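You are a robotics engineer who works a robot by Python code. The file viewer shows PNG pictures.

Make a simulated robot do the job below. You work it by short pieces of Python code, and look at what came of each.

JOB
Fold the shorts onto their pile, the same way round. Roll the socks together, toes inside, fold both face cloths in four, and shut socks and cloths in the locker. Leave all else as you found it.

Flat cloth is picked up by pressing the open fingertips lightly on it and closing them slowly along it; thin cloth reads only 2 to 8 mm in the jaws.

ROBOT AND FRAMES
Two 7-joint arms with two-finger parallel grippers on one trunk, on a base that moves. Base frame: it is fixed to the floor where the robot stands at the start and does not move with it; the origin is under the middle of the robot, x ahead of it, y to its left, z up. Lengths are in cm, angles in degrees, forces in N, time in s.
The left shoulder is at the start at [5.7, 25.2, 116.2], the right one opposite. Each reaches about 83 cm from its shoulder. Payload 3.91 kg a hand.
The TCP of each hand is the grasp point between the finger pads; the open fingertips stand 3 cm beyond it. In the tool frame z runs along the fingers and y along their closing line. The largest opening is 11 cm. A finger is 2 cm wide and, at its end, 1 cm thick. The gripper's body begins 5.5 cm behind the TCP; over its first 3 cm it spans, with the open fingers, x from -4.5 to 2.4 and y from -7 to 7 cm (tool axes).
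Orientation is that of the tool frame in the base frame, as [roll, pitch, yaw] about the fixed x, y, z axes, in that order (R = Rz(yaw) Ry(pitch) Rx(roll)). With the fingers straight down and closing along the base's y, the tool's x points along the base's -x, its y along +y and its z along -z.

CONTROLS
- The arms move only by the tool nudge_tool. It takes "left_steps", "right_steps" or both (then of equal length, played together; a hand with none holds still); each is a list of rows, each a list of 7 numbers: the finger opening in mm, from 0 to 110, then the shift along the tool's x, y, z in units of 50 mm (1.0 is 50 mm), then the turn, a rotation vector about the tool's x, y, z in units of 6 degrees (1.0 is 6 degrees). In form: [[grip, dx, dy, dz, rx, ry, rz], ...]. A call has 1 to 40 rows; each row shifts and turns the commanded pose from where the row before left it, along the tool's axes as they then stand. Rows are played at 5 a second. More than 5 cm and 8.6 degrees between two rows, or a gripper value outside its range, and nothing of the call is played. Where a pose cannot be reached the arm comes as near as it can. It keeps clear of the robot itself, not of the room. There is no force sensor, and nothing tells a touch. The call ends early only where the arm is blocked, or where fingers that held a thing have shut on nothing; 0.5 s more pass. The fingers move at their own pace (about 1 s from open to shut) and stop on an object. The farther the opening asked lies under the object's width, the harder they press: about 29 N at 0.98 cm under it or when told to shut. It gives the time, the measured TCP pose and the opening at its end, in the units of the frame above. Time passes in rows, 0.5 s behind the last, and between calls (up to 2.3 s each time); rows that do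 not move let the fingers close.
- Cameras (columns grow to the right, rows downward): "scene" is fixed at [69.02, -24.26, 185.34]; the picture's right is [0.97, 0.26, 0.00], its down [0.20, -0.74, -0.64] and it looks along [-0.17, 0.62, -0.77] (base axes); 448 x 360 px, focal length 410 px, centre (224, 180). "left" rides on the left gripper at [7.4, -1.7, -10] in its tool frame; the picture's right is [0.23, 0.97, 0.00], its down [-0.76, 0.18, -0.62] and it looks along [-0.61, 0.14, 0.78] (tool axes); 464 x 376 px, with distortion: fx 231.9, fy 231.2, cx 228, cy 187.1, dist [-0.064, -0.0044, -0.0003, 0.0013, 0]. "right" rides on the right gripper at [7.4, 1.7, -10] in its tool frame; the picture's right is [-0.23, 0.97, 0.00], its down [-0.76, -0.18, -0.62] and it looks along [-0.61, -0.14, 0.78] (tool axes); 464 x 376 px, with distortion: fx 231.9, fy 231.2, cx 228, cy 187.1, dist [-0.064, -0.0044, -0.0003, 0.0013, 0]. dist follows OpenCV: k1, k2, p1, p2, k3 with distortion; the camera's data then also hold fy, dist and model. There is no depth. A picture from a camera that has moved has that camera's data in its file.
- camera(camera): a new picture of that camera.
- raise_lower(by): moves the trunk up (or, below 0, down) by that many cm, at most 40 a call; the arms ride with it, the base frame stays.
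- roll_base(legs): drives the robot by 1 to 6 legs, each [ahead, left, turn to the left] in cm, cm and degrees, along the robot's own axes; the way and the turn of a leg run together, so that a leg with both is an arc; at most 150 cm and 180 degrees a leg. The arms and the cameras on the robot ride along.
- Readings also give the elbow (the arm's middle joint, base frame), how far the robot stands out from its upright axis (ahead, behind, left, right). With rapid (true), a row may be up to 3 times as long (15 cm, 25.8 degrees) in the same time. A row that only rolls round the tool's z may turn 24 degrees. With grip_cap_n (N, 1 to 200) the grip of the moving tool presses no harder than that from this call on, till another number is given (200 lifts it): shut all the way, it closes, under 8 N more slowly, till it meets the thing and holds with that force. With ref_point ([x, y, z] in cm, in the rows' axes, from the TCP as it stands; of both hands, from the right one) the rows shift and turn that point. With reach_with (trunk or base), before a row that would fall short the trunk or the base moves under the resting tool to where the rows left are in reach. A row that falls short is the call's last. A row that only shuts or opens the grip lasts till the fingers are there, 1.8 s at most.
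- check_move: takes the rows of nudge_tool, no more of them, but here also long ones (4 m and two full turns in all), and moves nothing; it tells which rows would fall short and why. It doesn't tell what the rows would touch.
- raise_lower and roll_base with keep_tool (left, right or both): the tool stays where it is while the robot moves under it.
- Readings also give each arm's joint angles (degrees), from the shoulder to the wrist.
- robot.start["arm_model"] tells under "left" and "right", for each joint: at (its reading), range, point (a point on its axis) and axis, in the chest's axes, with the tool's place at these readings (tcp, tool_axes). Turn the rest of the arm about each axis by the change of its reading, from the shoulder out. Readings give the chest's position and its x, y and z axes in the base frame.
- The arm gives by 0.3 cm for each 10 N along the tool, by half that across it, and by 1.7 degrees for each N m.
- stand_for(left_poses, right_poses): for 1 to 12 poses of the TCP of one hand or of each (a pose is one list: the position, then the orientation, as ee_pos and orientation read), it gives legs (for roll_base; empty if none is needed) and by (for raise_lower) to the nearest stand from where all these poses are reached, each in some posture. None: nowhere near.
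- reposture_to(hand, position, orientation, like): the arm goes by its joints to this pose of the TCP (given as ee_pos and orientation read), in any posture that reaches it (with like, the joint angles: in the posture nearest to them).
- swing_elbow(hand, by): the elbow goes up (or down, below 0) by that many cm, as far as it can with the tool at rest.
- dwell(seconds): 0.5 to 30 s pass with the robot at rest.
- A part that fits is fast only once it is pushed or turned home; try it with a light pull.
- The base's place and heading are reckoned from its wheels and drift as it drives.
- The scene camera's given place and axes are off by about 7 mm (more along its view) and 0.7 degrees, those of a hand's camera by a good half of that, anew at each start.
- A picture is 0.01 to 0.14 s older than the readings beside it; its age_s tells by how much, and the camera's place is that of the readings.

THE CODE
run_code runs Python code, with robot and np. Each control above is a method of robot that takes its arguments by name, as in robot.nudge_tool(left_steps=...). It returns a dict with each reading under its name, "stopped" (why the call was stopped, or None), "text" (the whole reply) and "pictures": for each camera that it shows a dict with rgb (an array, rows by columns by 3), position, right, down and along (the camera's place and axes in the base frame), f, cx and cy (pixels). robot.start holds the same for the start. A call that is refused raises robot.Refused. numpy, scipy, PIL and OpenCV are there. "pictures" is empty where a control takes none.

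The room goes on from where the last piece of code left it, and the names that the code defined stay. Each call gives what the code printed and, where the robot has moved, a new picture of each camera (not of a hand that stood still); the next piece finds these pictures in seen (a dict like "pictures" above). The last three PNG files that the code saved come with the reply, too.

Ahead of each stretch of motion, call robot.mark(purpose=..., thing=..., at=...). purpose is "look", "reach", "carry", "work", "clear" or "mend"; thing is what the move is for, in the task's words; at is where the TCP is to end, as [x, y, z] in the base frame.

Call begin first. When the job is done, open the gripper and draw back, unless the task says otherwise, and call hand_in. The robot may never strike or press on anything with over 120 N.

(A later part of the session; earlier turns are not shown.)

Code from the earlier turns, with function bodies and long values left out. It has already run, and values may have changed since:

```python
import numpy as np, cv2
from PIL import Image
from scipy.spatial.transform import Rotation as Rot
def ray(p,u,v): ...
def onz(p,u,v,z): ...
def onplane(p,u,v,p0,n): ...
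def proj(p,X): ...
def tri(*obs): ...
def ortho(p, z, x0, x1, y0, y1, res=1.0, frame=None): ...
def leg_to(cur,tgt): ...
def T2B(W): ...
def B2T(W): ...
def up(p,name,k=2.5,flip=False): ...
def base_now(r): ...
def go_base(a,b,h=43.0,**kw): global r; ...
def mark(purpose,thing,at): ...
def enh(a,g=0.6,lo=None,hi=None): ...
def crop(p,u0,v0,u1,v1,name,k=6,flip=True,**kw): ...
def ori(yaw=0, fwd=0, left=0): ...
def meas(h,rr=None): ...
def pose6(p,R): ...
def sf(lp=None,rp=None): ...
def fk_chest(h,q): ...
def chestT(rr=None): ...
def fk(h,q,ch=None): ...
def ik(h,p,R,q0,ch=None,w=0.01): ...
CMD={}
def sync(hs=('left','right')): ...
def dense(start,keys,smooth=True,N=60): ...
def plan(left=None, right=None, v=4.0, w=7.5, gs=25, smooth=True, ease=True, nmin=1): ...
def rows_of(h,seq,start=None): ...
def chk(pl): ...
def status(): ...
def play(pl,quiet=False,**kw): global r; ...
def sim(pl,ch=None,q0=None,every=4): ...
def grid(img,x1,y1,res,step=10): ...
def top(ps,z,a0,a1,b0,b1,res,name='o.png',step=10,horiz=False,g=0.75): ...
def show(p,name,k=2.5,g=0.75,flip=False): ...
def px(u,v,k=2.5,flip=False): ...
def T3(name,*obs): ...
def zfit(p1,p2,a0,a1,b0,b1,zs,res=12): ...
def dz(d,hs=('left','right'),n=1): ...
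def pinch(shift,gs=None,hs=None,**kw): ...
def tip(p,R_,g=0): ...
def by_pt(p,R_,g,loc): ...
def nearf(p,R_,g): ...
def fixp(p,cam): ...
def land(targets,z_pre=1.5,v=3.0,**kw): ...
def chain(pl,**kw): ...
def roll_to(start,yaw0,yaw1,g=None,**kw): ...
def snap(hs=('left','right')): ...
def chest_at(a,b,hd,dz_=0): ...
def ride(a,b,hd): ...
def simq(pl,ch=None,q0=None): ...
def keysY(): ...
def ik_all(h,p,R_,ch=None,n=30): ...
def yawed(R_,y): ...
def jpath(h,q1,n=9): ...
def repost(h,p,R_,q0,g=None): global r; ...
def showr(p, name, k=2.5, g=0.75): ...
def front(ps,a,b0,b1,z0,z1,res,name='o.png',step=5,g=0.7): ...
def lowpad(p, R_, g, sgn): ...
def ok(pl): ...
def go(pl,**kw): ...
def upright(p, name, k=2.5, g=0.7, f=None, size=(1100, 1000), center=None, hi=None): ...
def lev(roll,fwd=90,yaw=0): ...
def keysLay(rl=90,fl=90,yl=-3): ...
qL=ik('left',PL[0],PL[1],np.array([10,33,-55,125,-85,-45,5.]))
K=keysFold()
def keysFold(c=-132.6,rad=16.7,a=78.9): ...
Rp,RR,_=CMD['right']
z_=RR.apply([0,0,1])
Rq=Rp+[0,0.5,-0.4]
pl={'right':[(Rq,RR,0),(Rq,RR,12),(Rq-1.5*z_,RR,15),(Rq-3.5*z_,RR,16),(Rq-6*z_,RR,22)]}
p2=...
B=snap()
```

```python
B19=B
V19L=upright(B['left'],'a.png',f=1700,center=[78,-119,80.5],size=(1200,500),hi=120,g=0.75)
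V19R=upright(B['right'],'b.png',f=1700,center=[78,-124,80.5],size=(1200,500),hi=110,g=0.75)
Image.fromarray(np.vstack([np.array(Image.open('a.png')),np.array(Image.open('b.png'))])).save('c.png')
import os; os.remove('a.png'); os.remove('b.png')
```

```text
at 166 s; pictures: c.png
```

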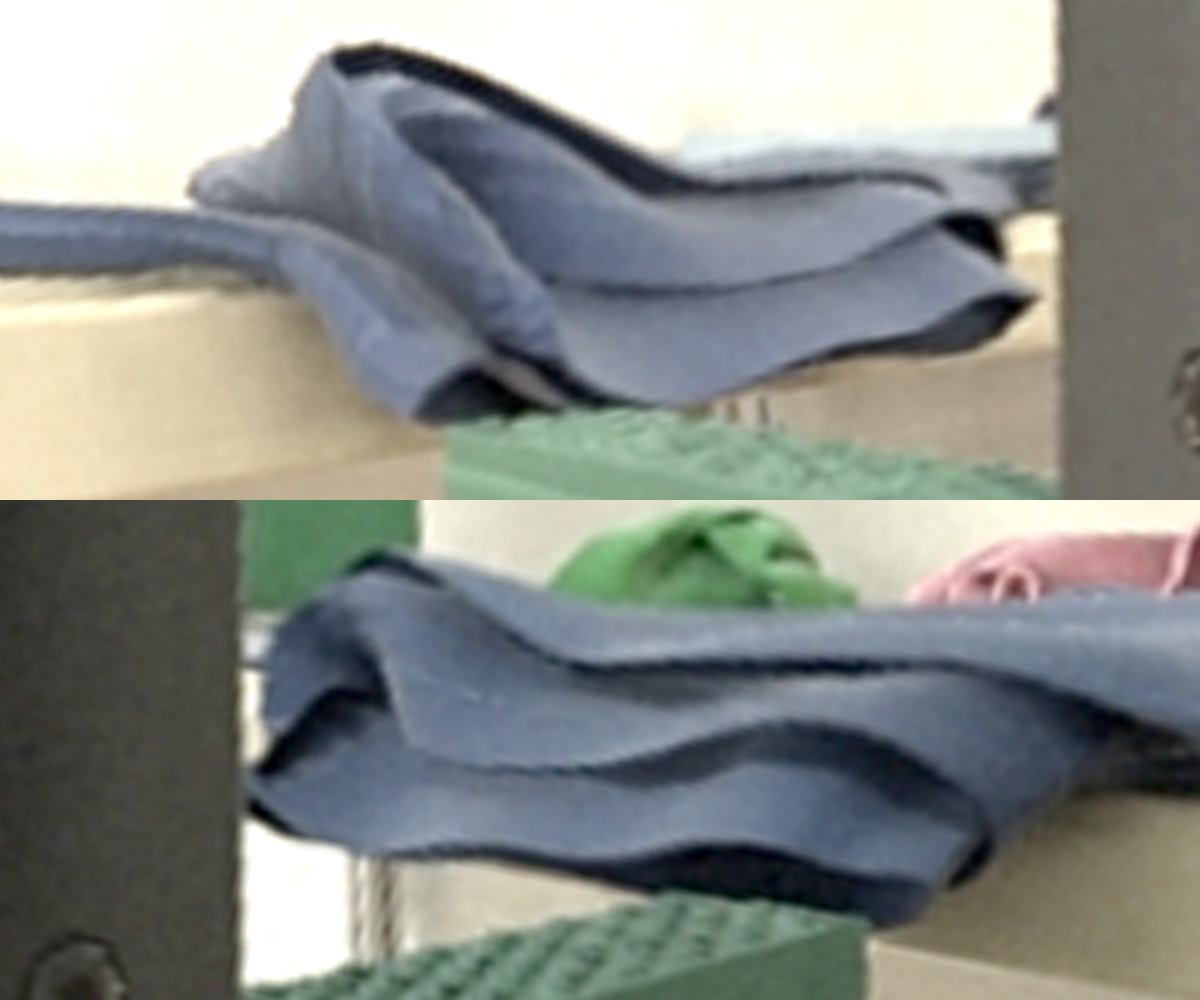

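```python
T3('A corner',(V19L,(415,412)),(V19R,(250,292)))
T3('B corner',(V19L,(556,350)),(V19R,(270,240)))
T3('B corner2',(V19L,(556,350)),(V19R,(385,195)))
T3('wave top',(V19L,(370,45)),(V19R,(380,50)))
T3('C tip',(V19L,(1037,293)),(V19R,(945,385)))
T3('C upper',(V19L,(995,225)),(V19R,(985,325)))
T3('B edge kink',(V19L,(540,280)),(V19R,(410,248)))
for V,uv in((V19L,(50,305)),(V19R,(1150,298))): print(B2T(onz(V,*uv,80.0)))
```

```text
A corner [  77.18 -114.25   78.78] [0.24, 0.24]
B corner [  76.47 -116.21   79.75] [0.5, 0.5]
B corner2 [  77.95 -117.79   80.07] [1.04, 1.04]
wave top [  79.52 -115.62   83.73] [0.15, 0.15]
C tip [  76.91 -131.65   79.31] [0.11, 0.11]
C upper [  77.81 -131.61   80.35] [0.26, 0.26]
B edge kink [  78.44 -118.09   80.08] [0.02, 0.02]
[  80.27 -110.8    80.  ]
[  82.57 -131.12   80.  ]
at 166 s; pictures: none, as the robot has not moved
```

```python
GL=lev(-90,90,-9); GR=lev(90,90,9)
pl=plan([lowpad([74,-114.9,76.2],GL,85,-1),lowpad([78.6,-115.9,76.4],GL,85,-1)],[lowpad([74,-131.2,76.2],GR,80,1),lowpad([79.0,-130.4,76.4],GR,80,1)],v=2.5)
pl=chain(pl,left=[lowpad([78.6,-115.9,78.2],GL,55,-1),lowpad([78.6,-115.9,79.5],GL,25,-1),lowpad([78.6,-115.9,80.2],GL,0,-1)],
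            right=[lowpad([79.0,-130.4,78.2],GR,55,1),lowpad([79.0,-130.4,79.5],GR,25,1),lowpad([79.0,-130.4,80.2],GR,0,1)],v=1.2,gs=13,ease=False)
for h in pl: pl[h]+=[pl[h][-1]]
print(GL.apply([0,1,0]),pl['left'][-1][0],pl['right'][-1][0])
mark("reach","shorts",[75.6,-115.4,80.2])
go(pl)
B=snap(); show(B['left'],'l.png'); show(B['right'],'r.png')
```

```text
[0. 0. 1.] [  75.64 -115.43   80.2 ] [  76.04 -130.87   80.2 ]
left at [  75.56 -115.48   80.3 ] err [-0.07 -0.05  0.1 ] rot err 0.4 open 0.84 q [12.0, 39.7, -51.9, 117.1, -87.8, -50.3, 16.3] elb [ 40.78 -87.78  89.5 ]
right at [  76.09 -130.78   80.3 ] err [0.05 0.08 0.1 ] rot err 0.3 open 0.76 q [31.4, 14.8, -76.1, 101.4, -80.3, -67.0, 1.5] elb [  49.43 -163.41   83.81]
t 169.4 chest [  42.71 -132.49  117.2 ] stopped None {"left joints allow a turn about the tool's z of": [190.0, -150.0], "right joints allow a turn about the tool's z of": [170.0, -200.0]}
at 170 s; pictures: scene, right, left, l.png, r.png
```

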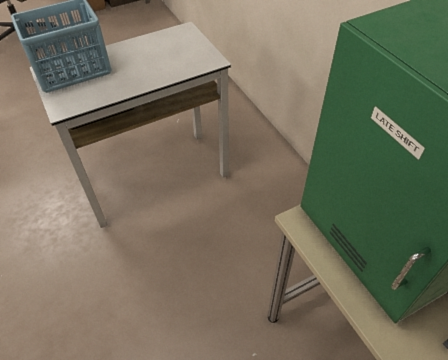

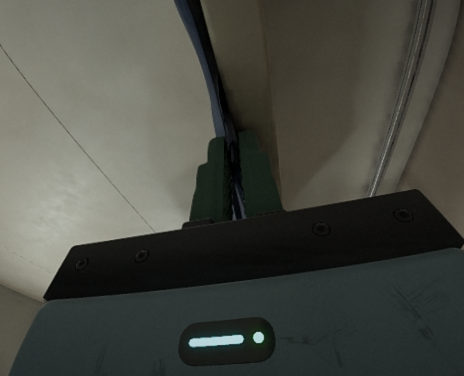

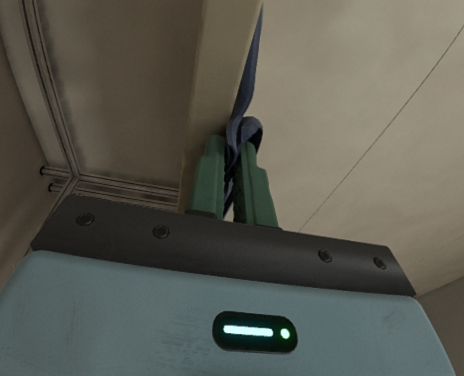

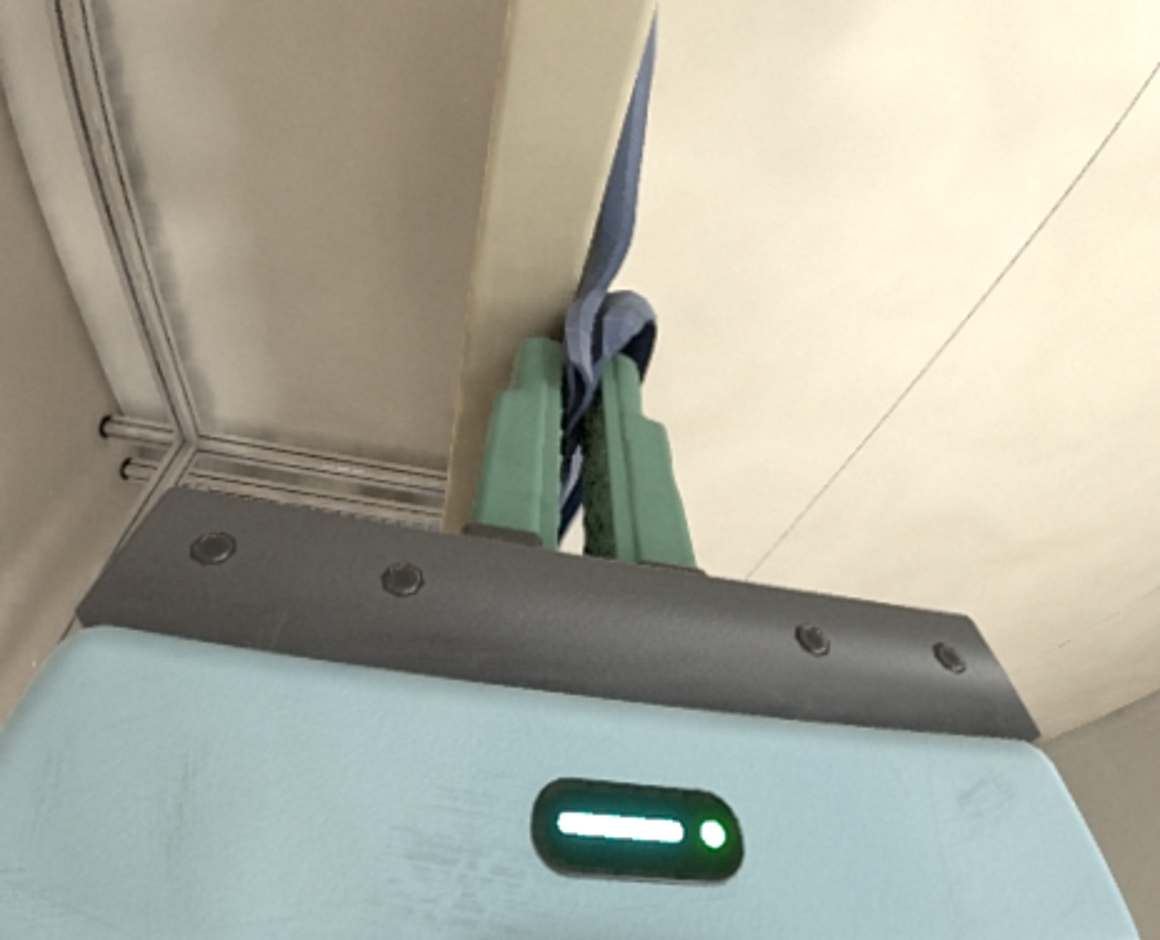

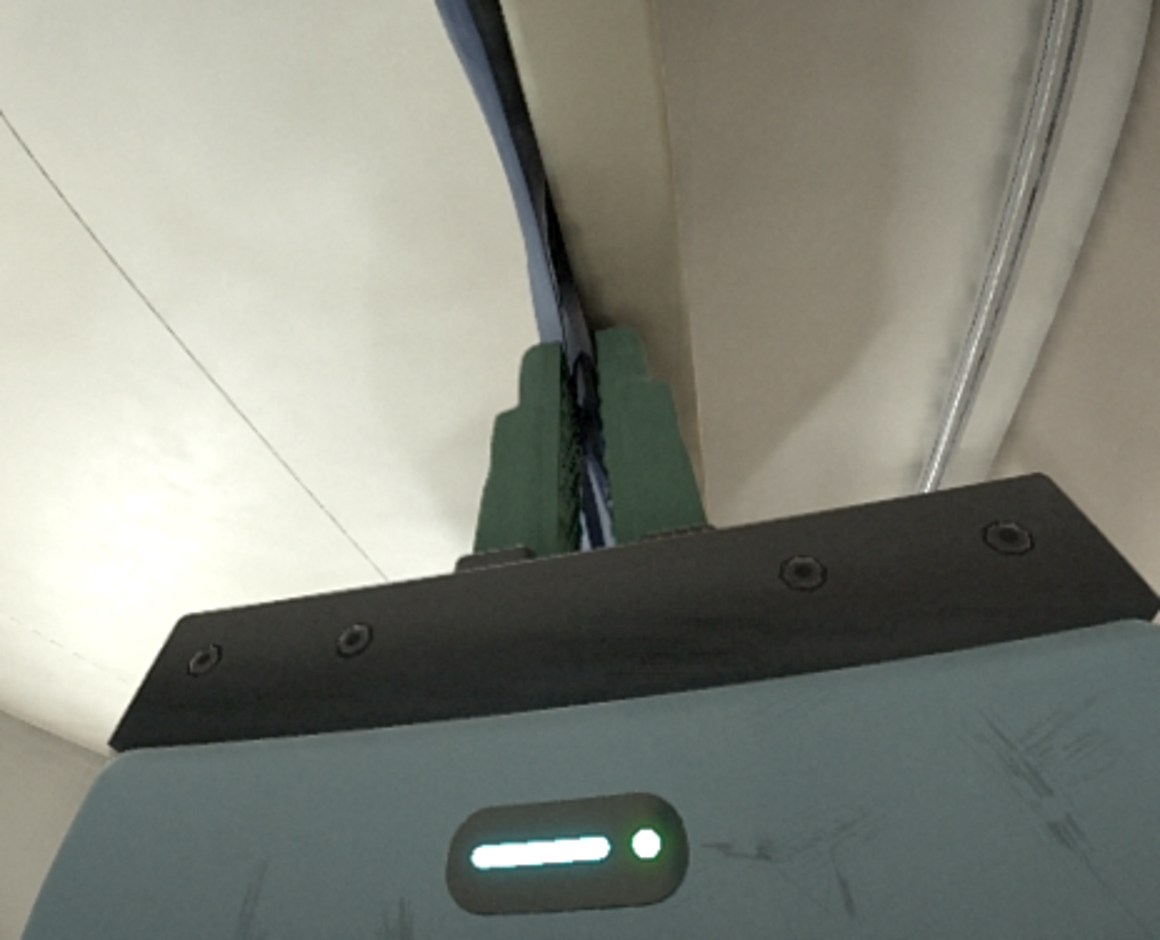

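```python
Rp0=Rot.from_rotvec([0,-np.pi/2,0]); REL={'left':Rp0.inv()*GL,'right':Rp0.inv()*GR}
def pair(c,psi,f,lean=0,half=7.25,g=0,tilt=0):
    # c: middle between the fingertips; psi: yaw; f: pitch from straight down; lean: hands alone leaned sideways; tilt: left grip higher by this angle
    Rz=Rot.from_euler('z',psi,degrees=True); Rp=Rz*Rot.from_rotvec([0,-np.radians(f),0])*Rot.from_rotvec([np.radians(lean),0,0])
    u=Rz.apply([0,np.cos(np.radians(tilt)),np.sin(np.radians(tilt))])
    return {h:tip(np.array(c,float)+sg*half*u,Rp*REL[h],g) for h,sg in(('left',1),('right',-1))}
def pplan(ps,**kw): return plan([p['left'] for p in ps],[p['right'] for p in ps],**kw)
pl=pplan([pair([79,-123.15,84],0,88),pair([87,-124,102],0,75),pair([100,-126,131],0,62)],v=3.6); print(simq(pl))
mark("carry","shorts",[98,-119,132])
go(pl)
B=snap(); show(B['left'],'l.png'); show(B['right'],'r.png')
```

```text
{'left': (array([2.5, 2.5]), 6, array([ 106.,   15.,  -29.,  103.,   32., -107.,  -54.]), array([ 64.,  38.,  96.,   2.,  81.,   8., 118.])), 'right': (array([0., 0.]), 1, array([ 102.,  -17.,  -19.,   92.,   -2., -109.,  -68.]), array([ 68.,   6.,  72.,  14.,  87.,   5., 104.]))}
CHECK left hand would fall short: row 6, 7, 8, 9, 10, 11, 12, 13, 14, 15, 16, 17 (row 6: joint 4 at its end (1 is at the shoulder); short by 3.6 cm and 2.0 degrees; another posture of the arm reaches the last pose; with reach_with the robot looks for a place from which the rows are in reach)
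Traceback (most recent call last):
  File "code77", line 11, in <module>
    go(pl)
    ~~^^^^
  File "code58", line 9, in go
    if not ok(pl): raise RuntimeError('not in reach')
                   ^^^^^^^^^^^^^^^^^^^^^^^^^^^^^^^^^^
RuntimeError: not in reach
at 170 s; pictures: scene
```

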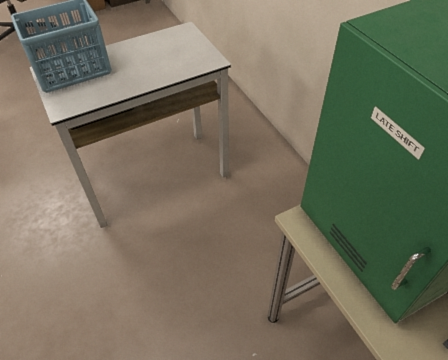

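```python
pl=pplan([pair([79,-123.5,84],0,88),pair([85,-126,92],0,82),pair([95,-130,104],0,74),pair([105,-133,131],0,62)],v=3.6); print(simq(pl))
mark("carry","shorts",[102,-125,132])
go(pl)
B=snap(); show(B['left'],'l.png'); show(B['right'],'r.png')
```

```text
{'left': (array([0., 0.]), 2, array([ 108.,    3.,  -31.,   88.,   22., -100.,  -57.]), array([ 62.,  26.,  96.,   7.,  81.,  15., 115.])), 'right': (array([0., 0.]), 1, array([ 106.,    1.,  -27.,   88.,   19., -101.,  -60.]), array([ 64.,  24.,  72.,  17.,  87.,  14., 112.]))}
left at [ 102.41 -125.3   132.31] err [ 0.02 -0.02 -0.08] rot err 0.3 open 0.81 q [107.6, 2.4, -29.4, 87.8, 20.8, -100.4, -57.8] elb [  77.97 -107.44  115.2 ]
right at [ 102.51 -140.69  132.29] err [ 0.13  0.03 -0.1 ] rot err 0.2 open 0.7 q [106.1, 0.9, -25.9, 88.1, 18.1, -101.3, -61.1] elb [  77.86 -156.99  114.41]
t 174.6 chest [  42.79 -132.49  117.19] stopped None {"left joints allow a turn about the tool's z of": [140.0, -100.0], "right joints allow a turn about the tool's z of": [90.0, -140.0]}
at 176 s; pictures: scene, right, left, l.png, r.png
```

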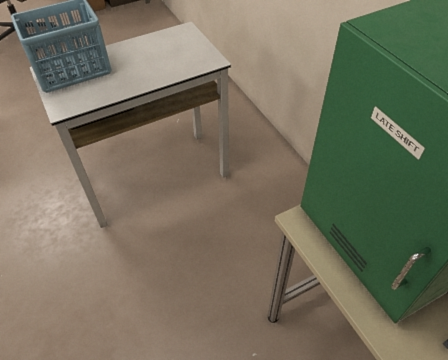

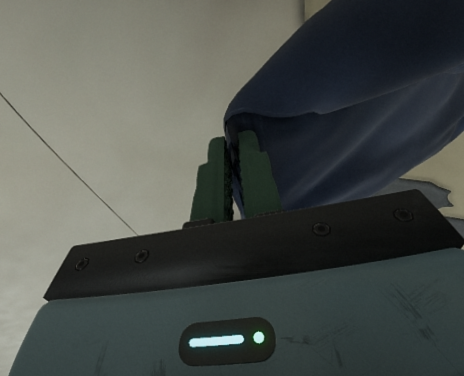

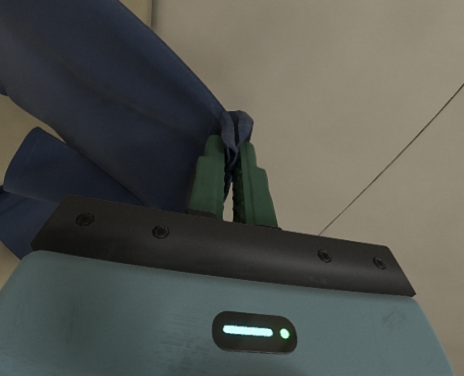

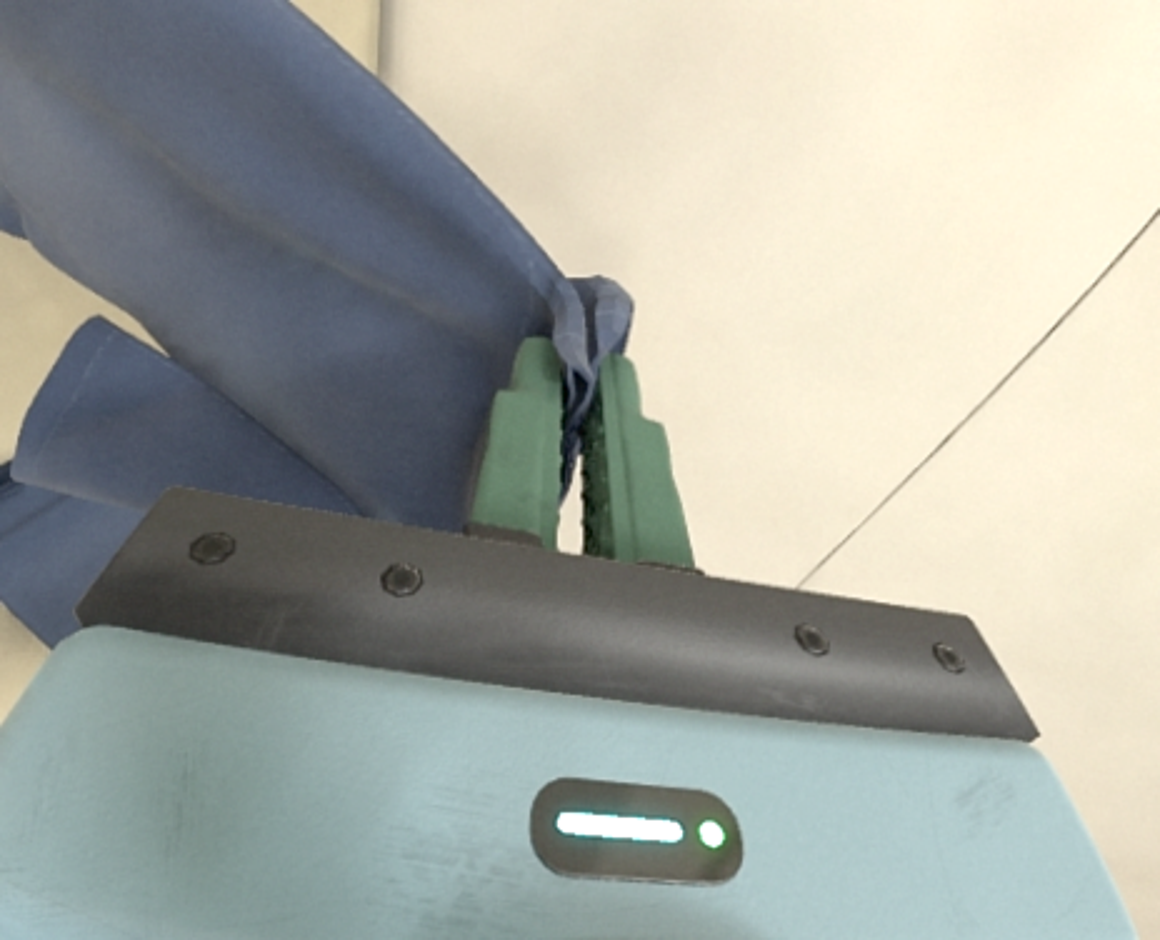

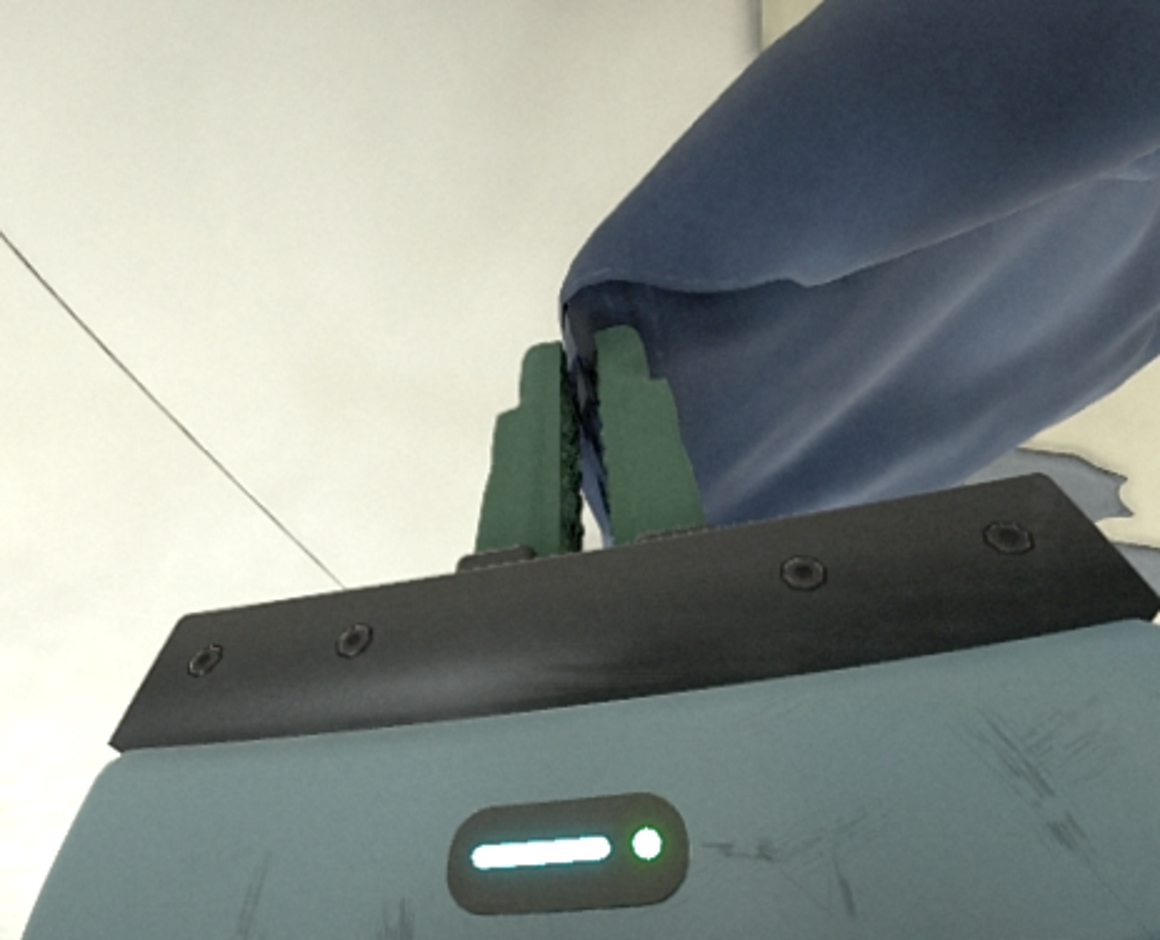

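```python
B20=B
V20L=upright(B['left'],'a.png',f=600,center=[105,-135,112],size=(900,1000),hi=130)
V20R=upright(B['right'],'b.png',f=600,center=[105,-133,112],size=(900,1000),hi=110)
for V,nm in((V20L,'a.png'),(V20R,'b.png')):
    im=np.array(Image.open(nm))
    for b in(-125.75,-140.25):
        for z in range(86,132,5):
            u,v=proj(V,T2B([105,b,z]))[0]; cv2.circle(im,(int(u),int(v)),3,(255,0,0),-1)
    Image.fromarray(im).save(nm)
```

```text
at 176 s; pictures: a.png, b.png
```

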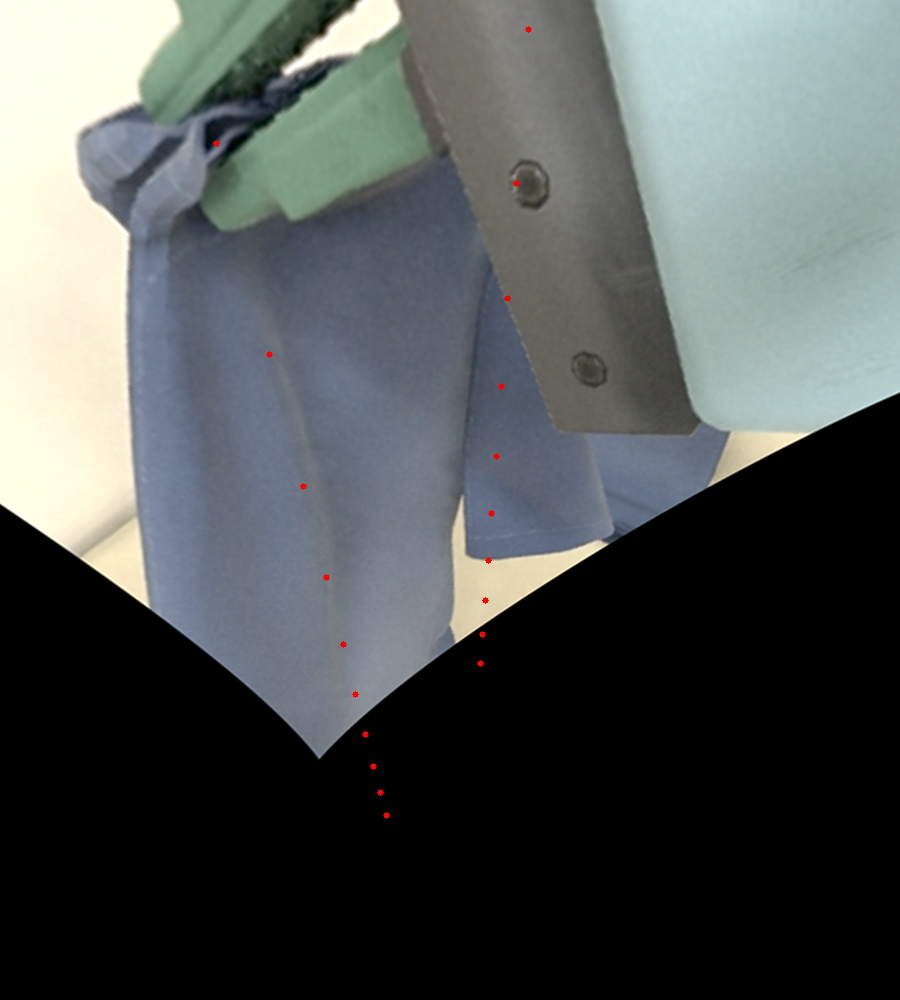

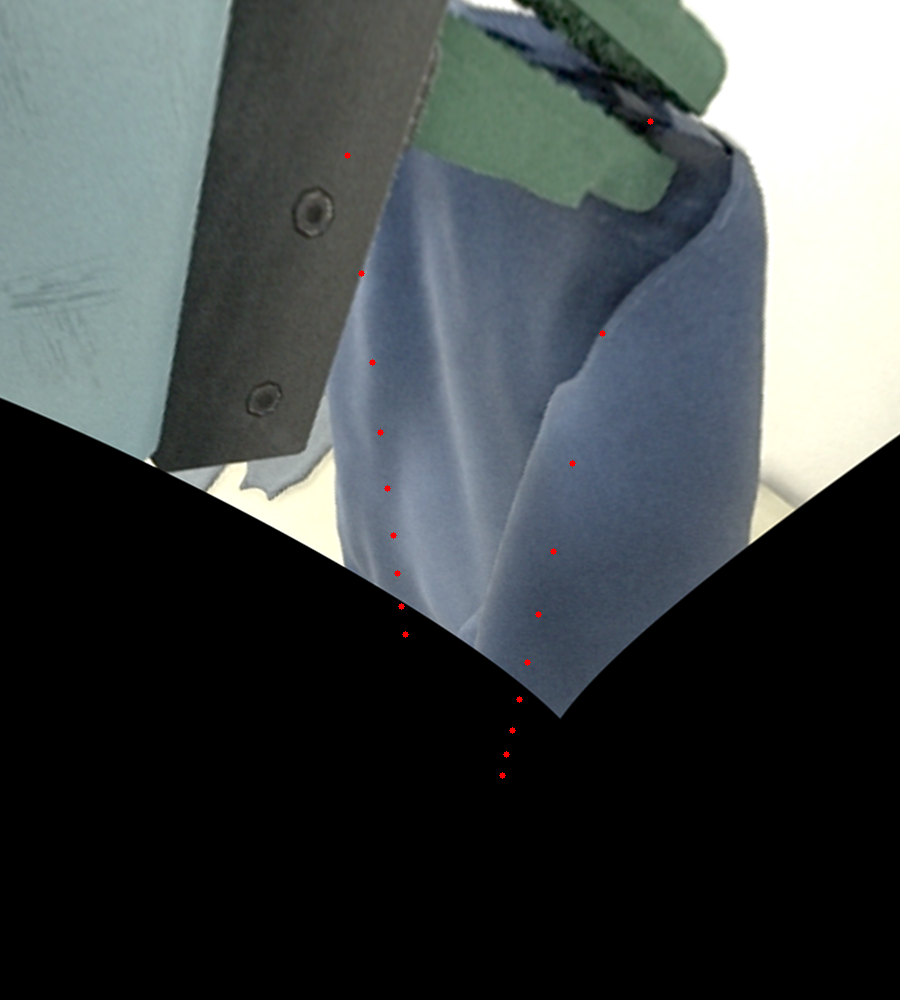

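```python
for c in([98,-133,127],[92,-133,124],[90,-133,116],[88,-133,108]):
    for f in(40,25,10):
        pl=pplan([pair(c,0,f)]); o=simq(pl); print(c,f,[(o[h][0],o[h][2]) for h in o], ok(pl))
```

```text
[98, -133, 127] 40 [(array([0., 0.]), array([ 117.,   11.,  -42.,   88.,   52., -113.,  -38.])), (array([0., 0.]), array([ 117.,   12.,  -42.,   89.,   53., -113.,  -39.]))] True
[98, -133, 127] 25 [(array([0., 0.]), array([ 127.,   10.,  -50.,   71.,   69., -113.,  -38.])), (array([0., 0.]), array([ 126.,   12.,  -50.,   72.,   70., -113.,  -39.]))] True
[98, -133, 127] 10 [(array([0., 0.]), array([ 136.,    6.,  -63.,   48.,   87., -113.,  -45.])), (array([0., 0.]), array([ 136.,    8.,  -63.,   49.,   88., -113.,  -45.]))] True
[92, -133, 124] 40 [(array([0. , 0.1]), array([ 118.,   18.,  -49.,  105.,   63., -113.,  -23.])), (array([0., 0.]), array([ 118.,   20.,  -48.,  105.,   63., -113.,  -24.]))] True
[92, -133, 124] 25 [(array([0., 0.]), array([ 124.,   18.,  -53.,   91.,   78., -113.,  -24.])), (array([0., 0.]), array([ 124.,   19.,  -53.,   91.,   79., -113.,  -25.]))] True
[92, -133, 124] 10 [(array([0., 0.]), array([ 131.,   16.,  -62.,   75.,   93., -113.,  -27.])), (array([0. , 0.1]), array([ 131.,   17.,  -62.,   76.,   94., -113.,  -28.]))] True
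[90, -133, 116] 40 [(array([0., 0.]), array([ 107.,   21.,  -50.,  117.,   57., -113.,  -18.])), (array([0., 0.]), array([ 106.,   22.,  -49.,  118.,   57., -113.,  -19.]))] True
[90, -133, 116] 25 [(array([0., 0.]), array([ 112.,   20.,  -52.,  105.,   73., -113.,  -18.])), (array([0., 0.]), array([ 112.,   22.,  -51.,  106.,   73., -113.,  -19.]))] True
[90, -133, 116] 10 [(array([0., 0.]), array([ 117.,   19.,  -56.,   92.,   87., -113.,  -20.])), (array([0. , 0.1]), array([ 117.,   20.,  -56.,   92.,   87., -113.,  -20.]))] True
[88, -133, 108] 40 [(array([0., 0.]), array([  93.,   22.,  -52.,  127.,   47., -113.,  -17.])), (array([0., 0.]), array([  93.,   23.,  -50.,  128.,   47., -113.,  -18.]))] True
[88, -133, 108] 25 [(array([0., 0.]), array([  99.,   22.,  -52.,  116.,   64., -113.,  -15.])), (array([0., 0.]), array([  98.,   23.,  -51.,  117.,   64., -113.,  -16.]))] True
[88, -133, 108] 10 [(array([0., 0.]), array([ 104.,   21.,  -53.,  104.,   79., -113.,  -16.])), (array([0. , 0.1]), array([ 103.,   22.,  -53.,  104.,   79., -113.,  -17.]))] True
at 178 s; pictures: scene
```

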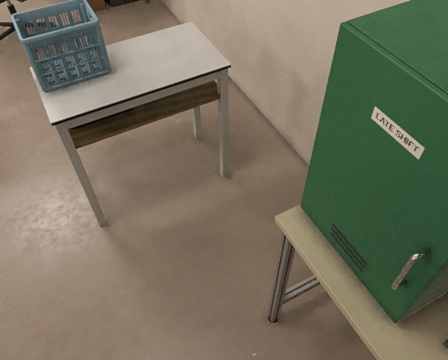

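```python
pl=pplan([pair([97,-133,128],0,15)])
mark("mend","shorts",[96,-126,131])
go(pl)
def hangviews(B,c,grips):
    out={}
    for h,nm in(('left','a.png'),('right','b.png')):
        V=upright(B[h],nm,f=620,center=c,size=(800,900),hi=130 if h=='left' else 105); im=np.array(Image.open(nm))
        for g in grips:
            for z in np.arange(g[2],80,-5):
                u,v=proj(V,T2B([g[0],g[1],z]))[0]; cv2.circle(im,(int(u),int(v)),3,(255,0,0),-1)
        out[h]=V; out[h+'im']=im; os.remove(nm)
    Image.fromarray(np.hstack([out['leftim'],out['rightim']])).save('c.png'); return out
def tips(): return [CMD[h][0]+CMD[h][1].apply([0,0,3]) for h in('left','right')]
B=snap(); V=hangviews(B,[97,-133,105],tips())
```

```text
left at [  96.28 -125.3   130.85] err [ 0.04 -0.02 -0.01] rot err 0.2 open 0.78 q [132.9, 7.8, -54.4, 57.8, 79.0, -115.4, -40.5] elb [  75.62 -105.27  128.7 ]
right at [  96.42 -140.71  130.78] err [ 0.19  0.01 -0.08] rot err 0.1 open 0.67 q [133.0, 9.1, -55.3, 58.2, 80.0, -115.0, -41.3] elb [  75.44 -160.58  128.7 ]
t 180.3 chest [  42.8  -132.48  117.13] stopped None {"left joints allow a turn about the tool's z of": [130.0, -210.0], "right joints allow a turn about the tool's z of": [210.0, -130.0]}
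at 182 s; pictures: scene, right, left, c.png
```

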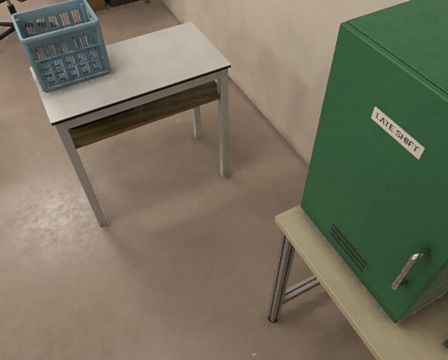

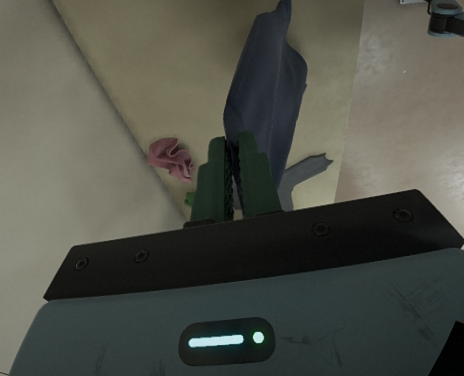

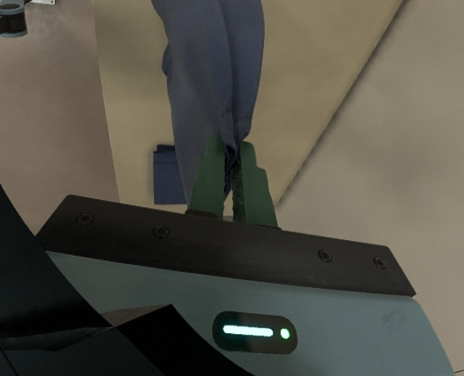

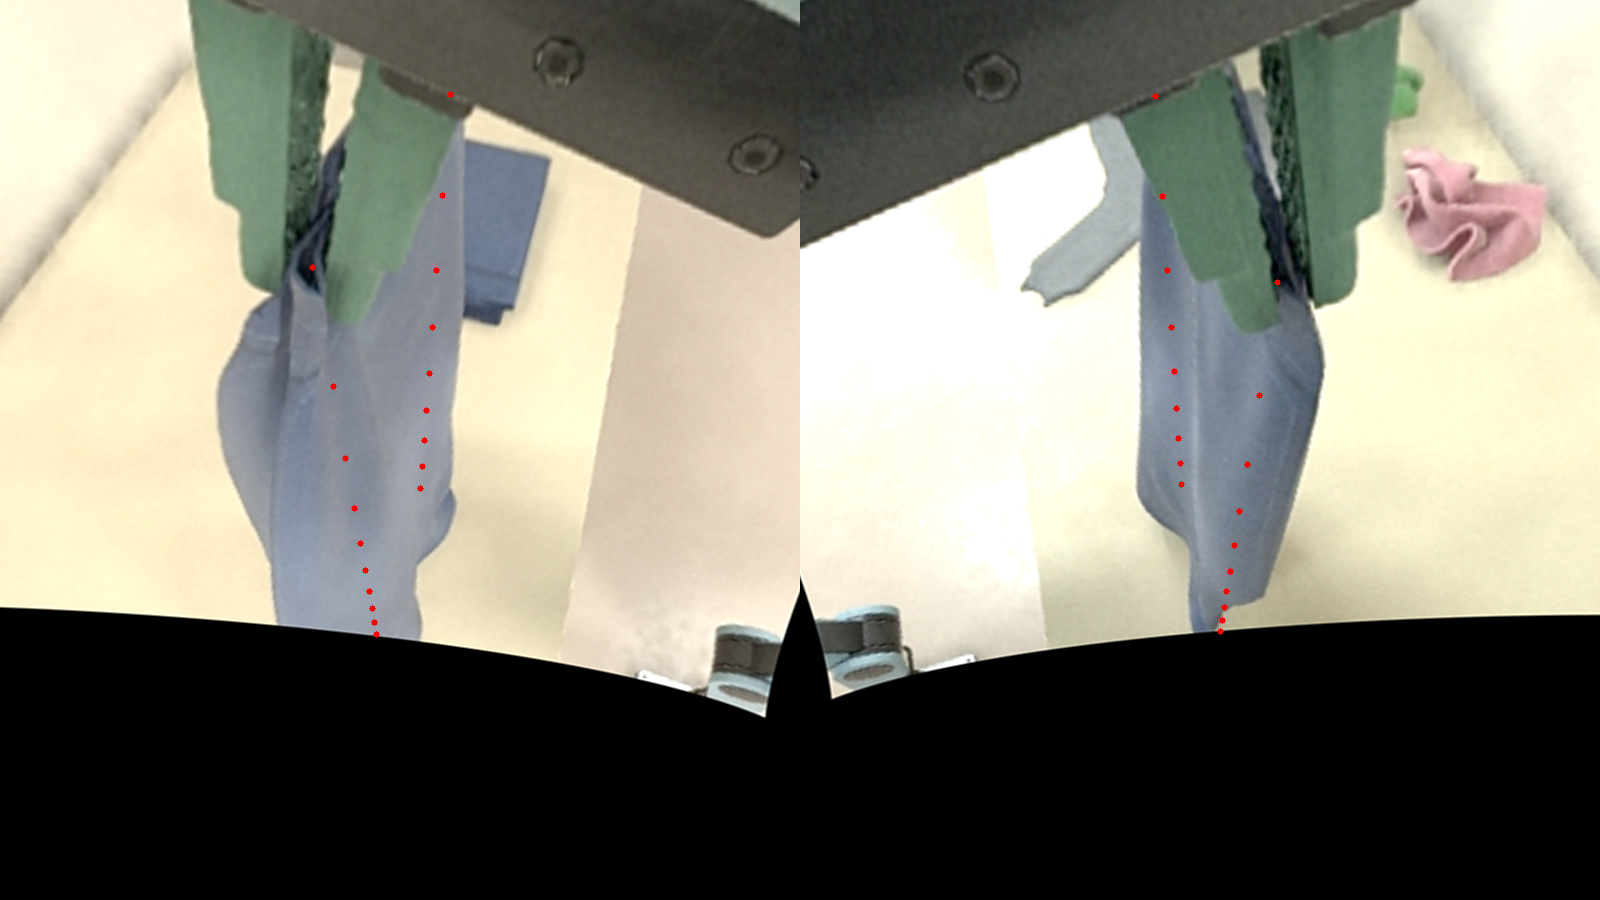

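```python
def tryst(st,keyfun,q0=None,start=None):
    save=dict(CMD)
    try:
        CMD.update(start or ride(*st)); pl=pplan(keyfun(),v=3.5); o=simq(pl,ch=chest_at(*st),q0=q0)
        end={h:pl[h][-1] for h in pl}
    finally: CMD.update(save)
    return o,end
def shift(st0,st1,C):
    Rz=Rot.from_euler('z',st1[2]-st0[2],degrees=True)
    return {h:(Rz.apply(C[h][0]-[st0[0],st0[1],0])+[st1[0],st1[1],0],Rz*C[h][1],C[h][2]) for h in C}
for st in[(56,-118,-35),(60,-112,-45),(62,-108,-55),(58,-122,-40)]:
    k1=lambda:[pair([101,-141,127.5],-90,25),pair([101,-146,121],-90,28),pair([101,-164,108],-90,30)]
    o,end=tryst(st,k1); print(st,ride(*st)['left'][0],ride(*st)['right'][0])
    for h in o: print('   ',h,o[h])
    st2=(st[0],st[1]-34,st[2]); k2=lambda:[pair([101,-190,104],-90,35),pair([101,-178,95],-90,42),pair([101,-168,83.5],-90,48)]
    o2,e2=tryst(st2,k2,q0={h:o[h][2] for h in o},start=shift(st,st2,end))
    for h in o2: print('   2',h,o2[h])
```

```text
(56, -118, -35) [ 107.04 -144.7   130.86] [  98.19 -157.35  130.86]
    left (array([0.3, 0.8]), 17, array([ 121.,  -15.,  -57.,   12.,   83.,  -80., -121.]), array([35.,  8., 88., 10., 69.,  2., 51.]))
    right (array([0., 0.]), 1, array([ 138.,   25., -103.,   98.,   81.,  -94.,   32.]), array([ 15.,  21.,  44.,  46.,  60.,   2., 131.]))
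   2 left (array([0. , 0.1]), 0, array([  60.,   52.,  -50.,  104.,   86.,  -48., -119.]), array([54., 16., 89., 29., 78., 34., 53.]))
   2 right (array([0.9, 3.3]), 12, array([ 100.,  -21., -110.,   83.,   54., -113.,   67.]), array([ 32.,   2.,  33.,  40.,  83.,   2., 101.]))
(60, -112, -45) [ 105.63 -147.16  130.86] [  94.71 -158.08  130.86]
    left (array([0., 0.]), 16, array([ 116.,   -4.,  -58.,   30.,   79.,  -80., -106.]), array([35., 19., 88., 28., 69.,  2., 66.]))
    right (array([0., 0.]), 0, array([133.,  22., -97.,  91.,  76., -92.,  20.]), array([ 18.,  22.,  50.,  50.,  65.,   2., 137.]))
   2 left (array([0., 0.]), 0, array([ 58.,  60., -54., 114.,  74., -39., -99.]), array([57., 25., 89., 30., 86., 34., 72.]))
   2 right (array([0.1, 0.5]), 12, array([ 101.,  -21., -113.,   88.,   51., -113.,   63.]), array([ 37.,   2.,  33.,  40.,  89.,   2., 105.]))
(62, -108, -55) [ 100.83 -150.55  130.86] [  88.19 -159.41  130.86]
    left (array([0., 0.]), 15, array([114.,   9., -60.,  44.,  78., -81., -95.]), array([35., 32., 87., 42., 68.,  2., 77.]))
    right (array([0., 0.]), 0, array([127.,  12., -91.,  78.,  71., -91.,   7.]), array([ 22.,  18.,  56.,  59.,  72.,   2., 137.]))
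   2 left (array([0., 0.]), 1, array([ 57.,  70., -59., 120.,  61., -30., -80.]), array([59., 36., 87., 23., 86., 34., 81.]))
   2 right (array([0., 0.]), 12, array([  97.,  -21., -110.,   89.,   40., -113.,   53.]), array([ 43.,   2.,  35.,  45.,  94.,   2., 116.]))
(58, -122, -40) [ 106.52 -153.05  130.86] [  96.6  -164.88  130.86]
    left (array([0., 0.]), 17, array([111.,  11., -60.,  61.,  83., -84., -96.]), array([35., 34., 87., 56., 62.,  2., 76.]))
    right (array([0., 0.]), 0, array([ 139.,   18., -101.,   99.,   83.,  -95.,   36.]), array([ 13.,  14.,  46.,  45.,  58.,   2., 128.]))
   2 left (array([0., 0.]), 1, array([  55.,   70.,  -54.,  115.,   92.,  -35., -118.]), array([61., 37., 87., 27., 72., 32., 54.]))
   2 right (array([ 3. , 11.2]), 12, array([  94.,  -21., -106.,   89.,   45., -113.,   63.]), array([ 32.,   2.,  38.,  41.,  81.,   2., 103.]))
at 182 s; pictures: none, as the robot has not moved
```

```python
mark("carry","shorts",[100,-154,131])
go_base(60,-112,43-48); sync(); status()
B=snap(); B21=B; top([B['left'],B['right']],81,75,135,-210,-130,9,step=5)
```

```text
stopped None | cut None | base [  59.78 -111.89] -4.9
left at [ 103.71 -149.43  130.8 ] err [0. 0. 0.] rot err 0.0 open 0.78 q [132.7, 7.8, -54.3, 57.8, 78.8, -115.4, -40.5] elb [ 104.76 -120.65  128.6 ]
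right at [  92.37 -159.81  130.81] err [0. 0. 0.] rot err 0.0 open 0.67 q [132.9, 9.1, -55.1, 58.2, 79.9, -115.2, -41.3] elb [  63.59 -157.61  128.7 ]
t 186.0 chest [  62.53 -114.55  117.14] stopped None {}
at 187 s; pictures: scene, right, left, o.png
```

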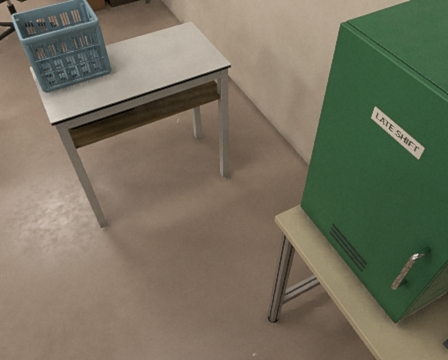

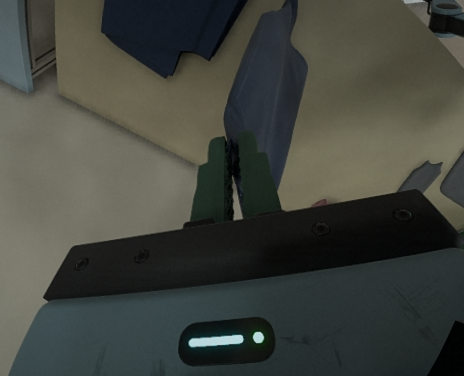

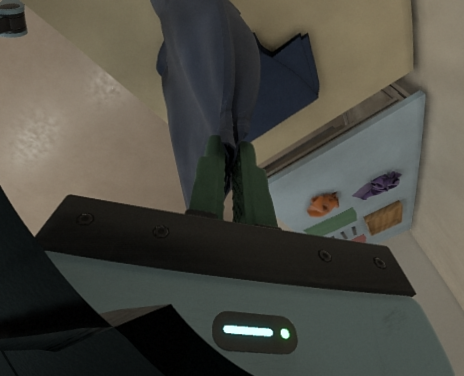

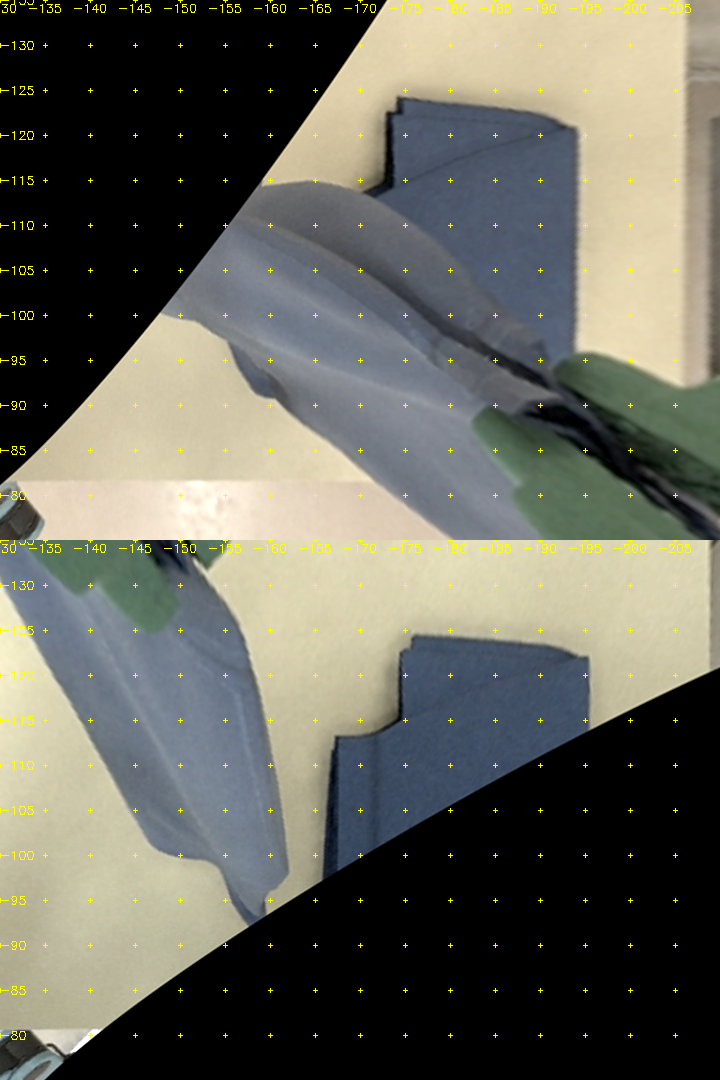

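```python
pl=pplan([pair([102.6,-139,128],-90,25),pair([102.6,-141.5,123.5],-90,26),pair([102.6,-150,115],-90,28),pair([102.6,-164,106],-90,28)],v=3.0,w=6); print(simq(pl))
mark("carry","shorts",[102.6,-163,109])
go(pl)
B=snap(); top([B['left'],B['right']],80.6,75,135,-190,-110,9,step=5); show(B['left'],'l.png'); show(B['right'],'r.png')
```

```text
{'left': (array([0., 0.]), 21, array([ 115.,   -0.,  -60.,   29.,   80.,  -81., -107.]), array([36., 23., 87., 27., 66.,  2., 65.])), 'right': (array([0., 0.]), 1, array([130.,  16., -97.,  82.,  76., -89.,  16.]), array([ 17.,  14.,  50.,  57.,  66.,   2., 135.]))}
left at [ 110.3  -162.62  108.54] err [-0.02 -0.02 -0.08] rot err 0.2 open 0.78 q [117.8, 0.9, -72.2, 29.4, 92.1, -77.1, -106.9] elb [ 102.93 -125.26  119.39]
right at [  94.86 -162.61  108.6 ] err [-0.02 -0.   -0.02] rot err 0.4 open 0.67 q [131.9, 15.2, -100.5, 82.3, 78.6, -86.5, 16.0] elb [  61.7  -160.08  125.88]
t 192.0 chest [  62.51 -114.52  117.18] stopped None {"left joints allow a turn about the tool's z of": [60.0, -280.0], "right joints allow a turn about the tool's z of": [160.0, -190.0]}
at 194 s; pictures: scene, right, left, o.png, l.png, r.png
```

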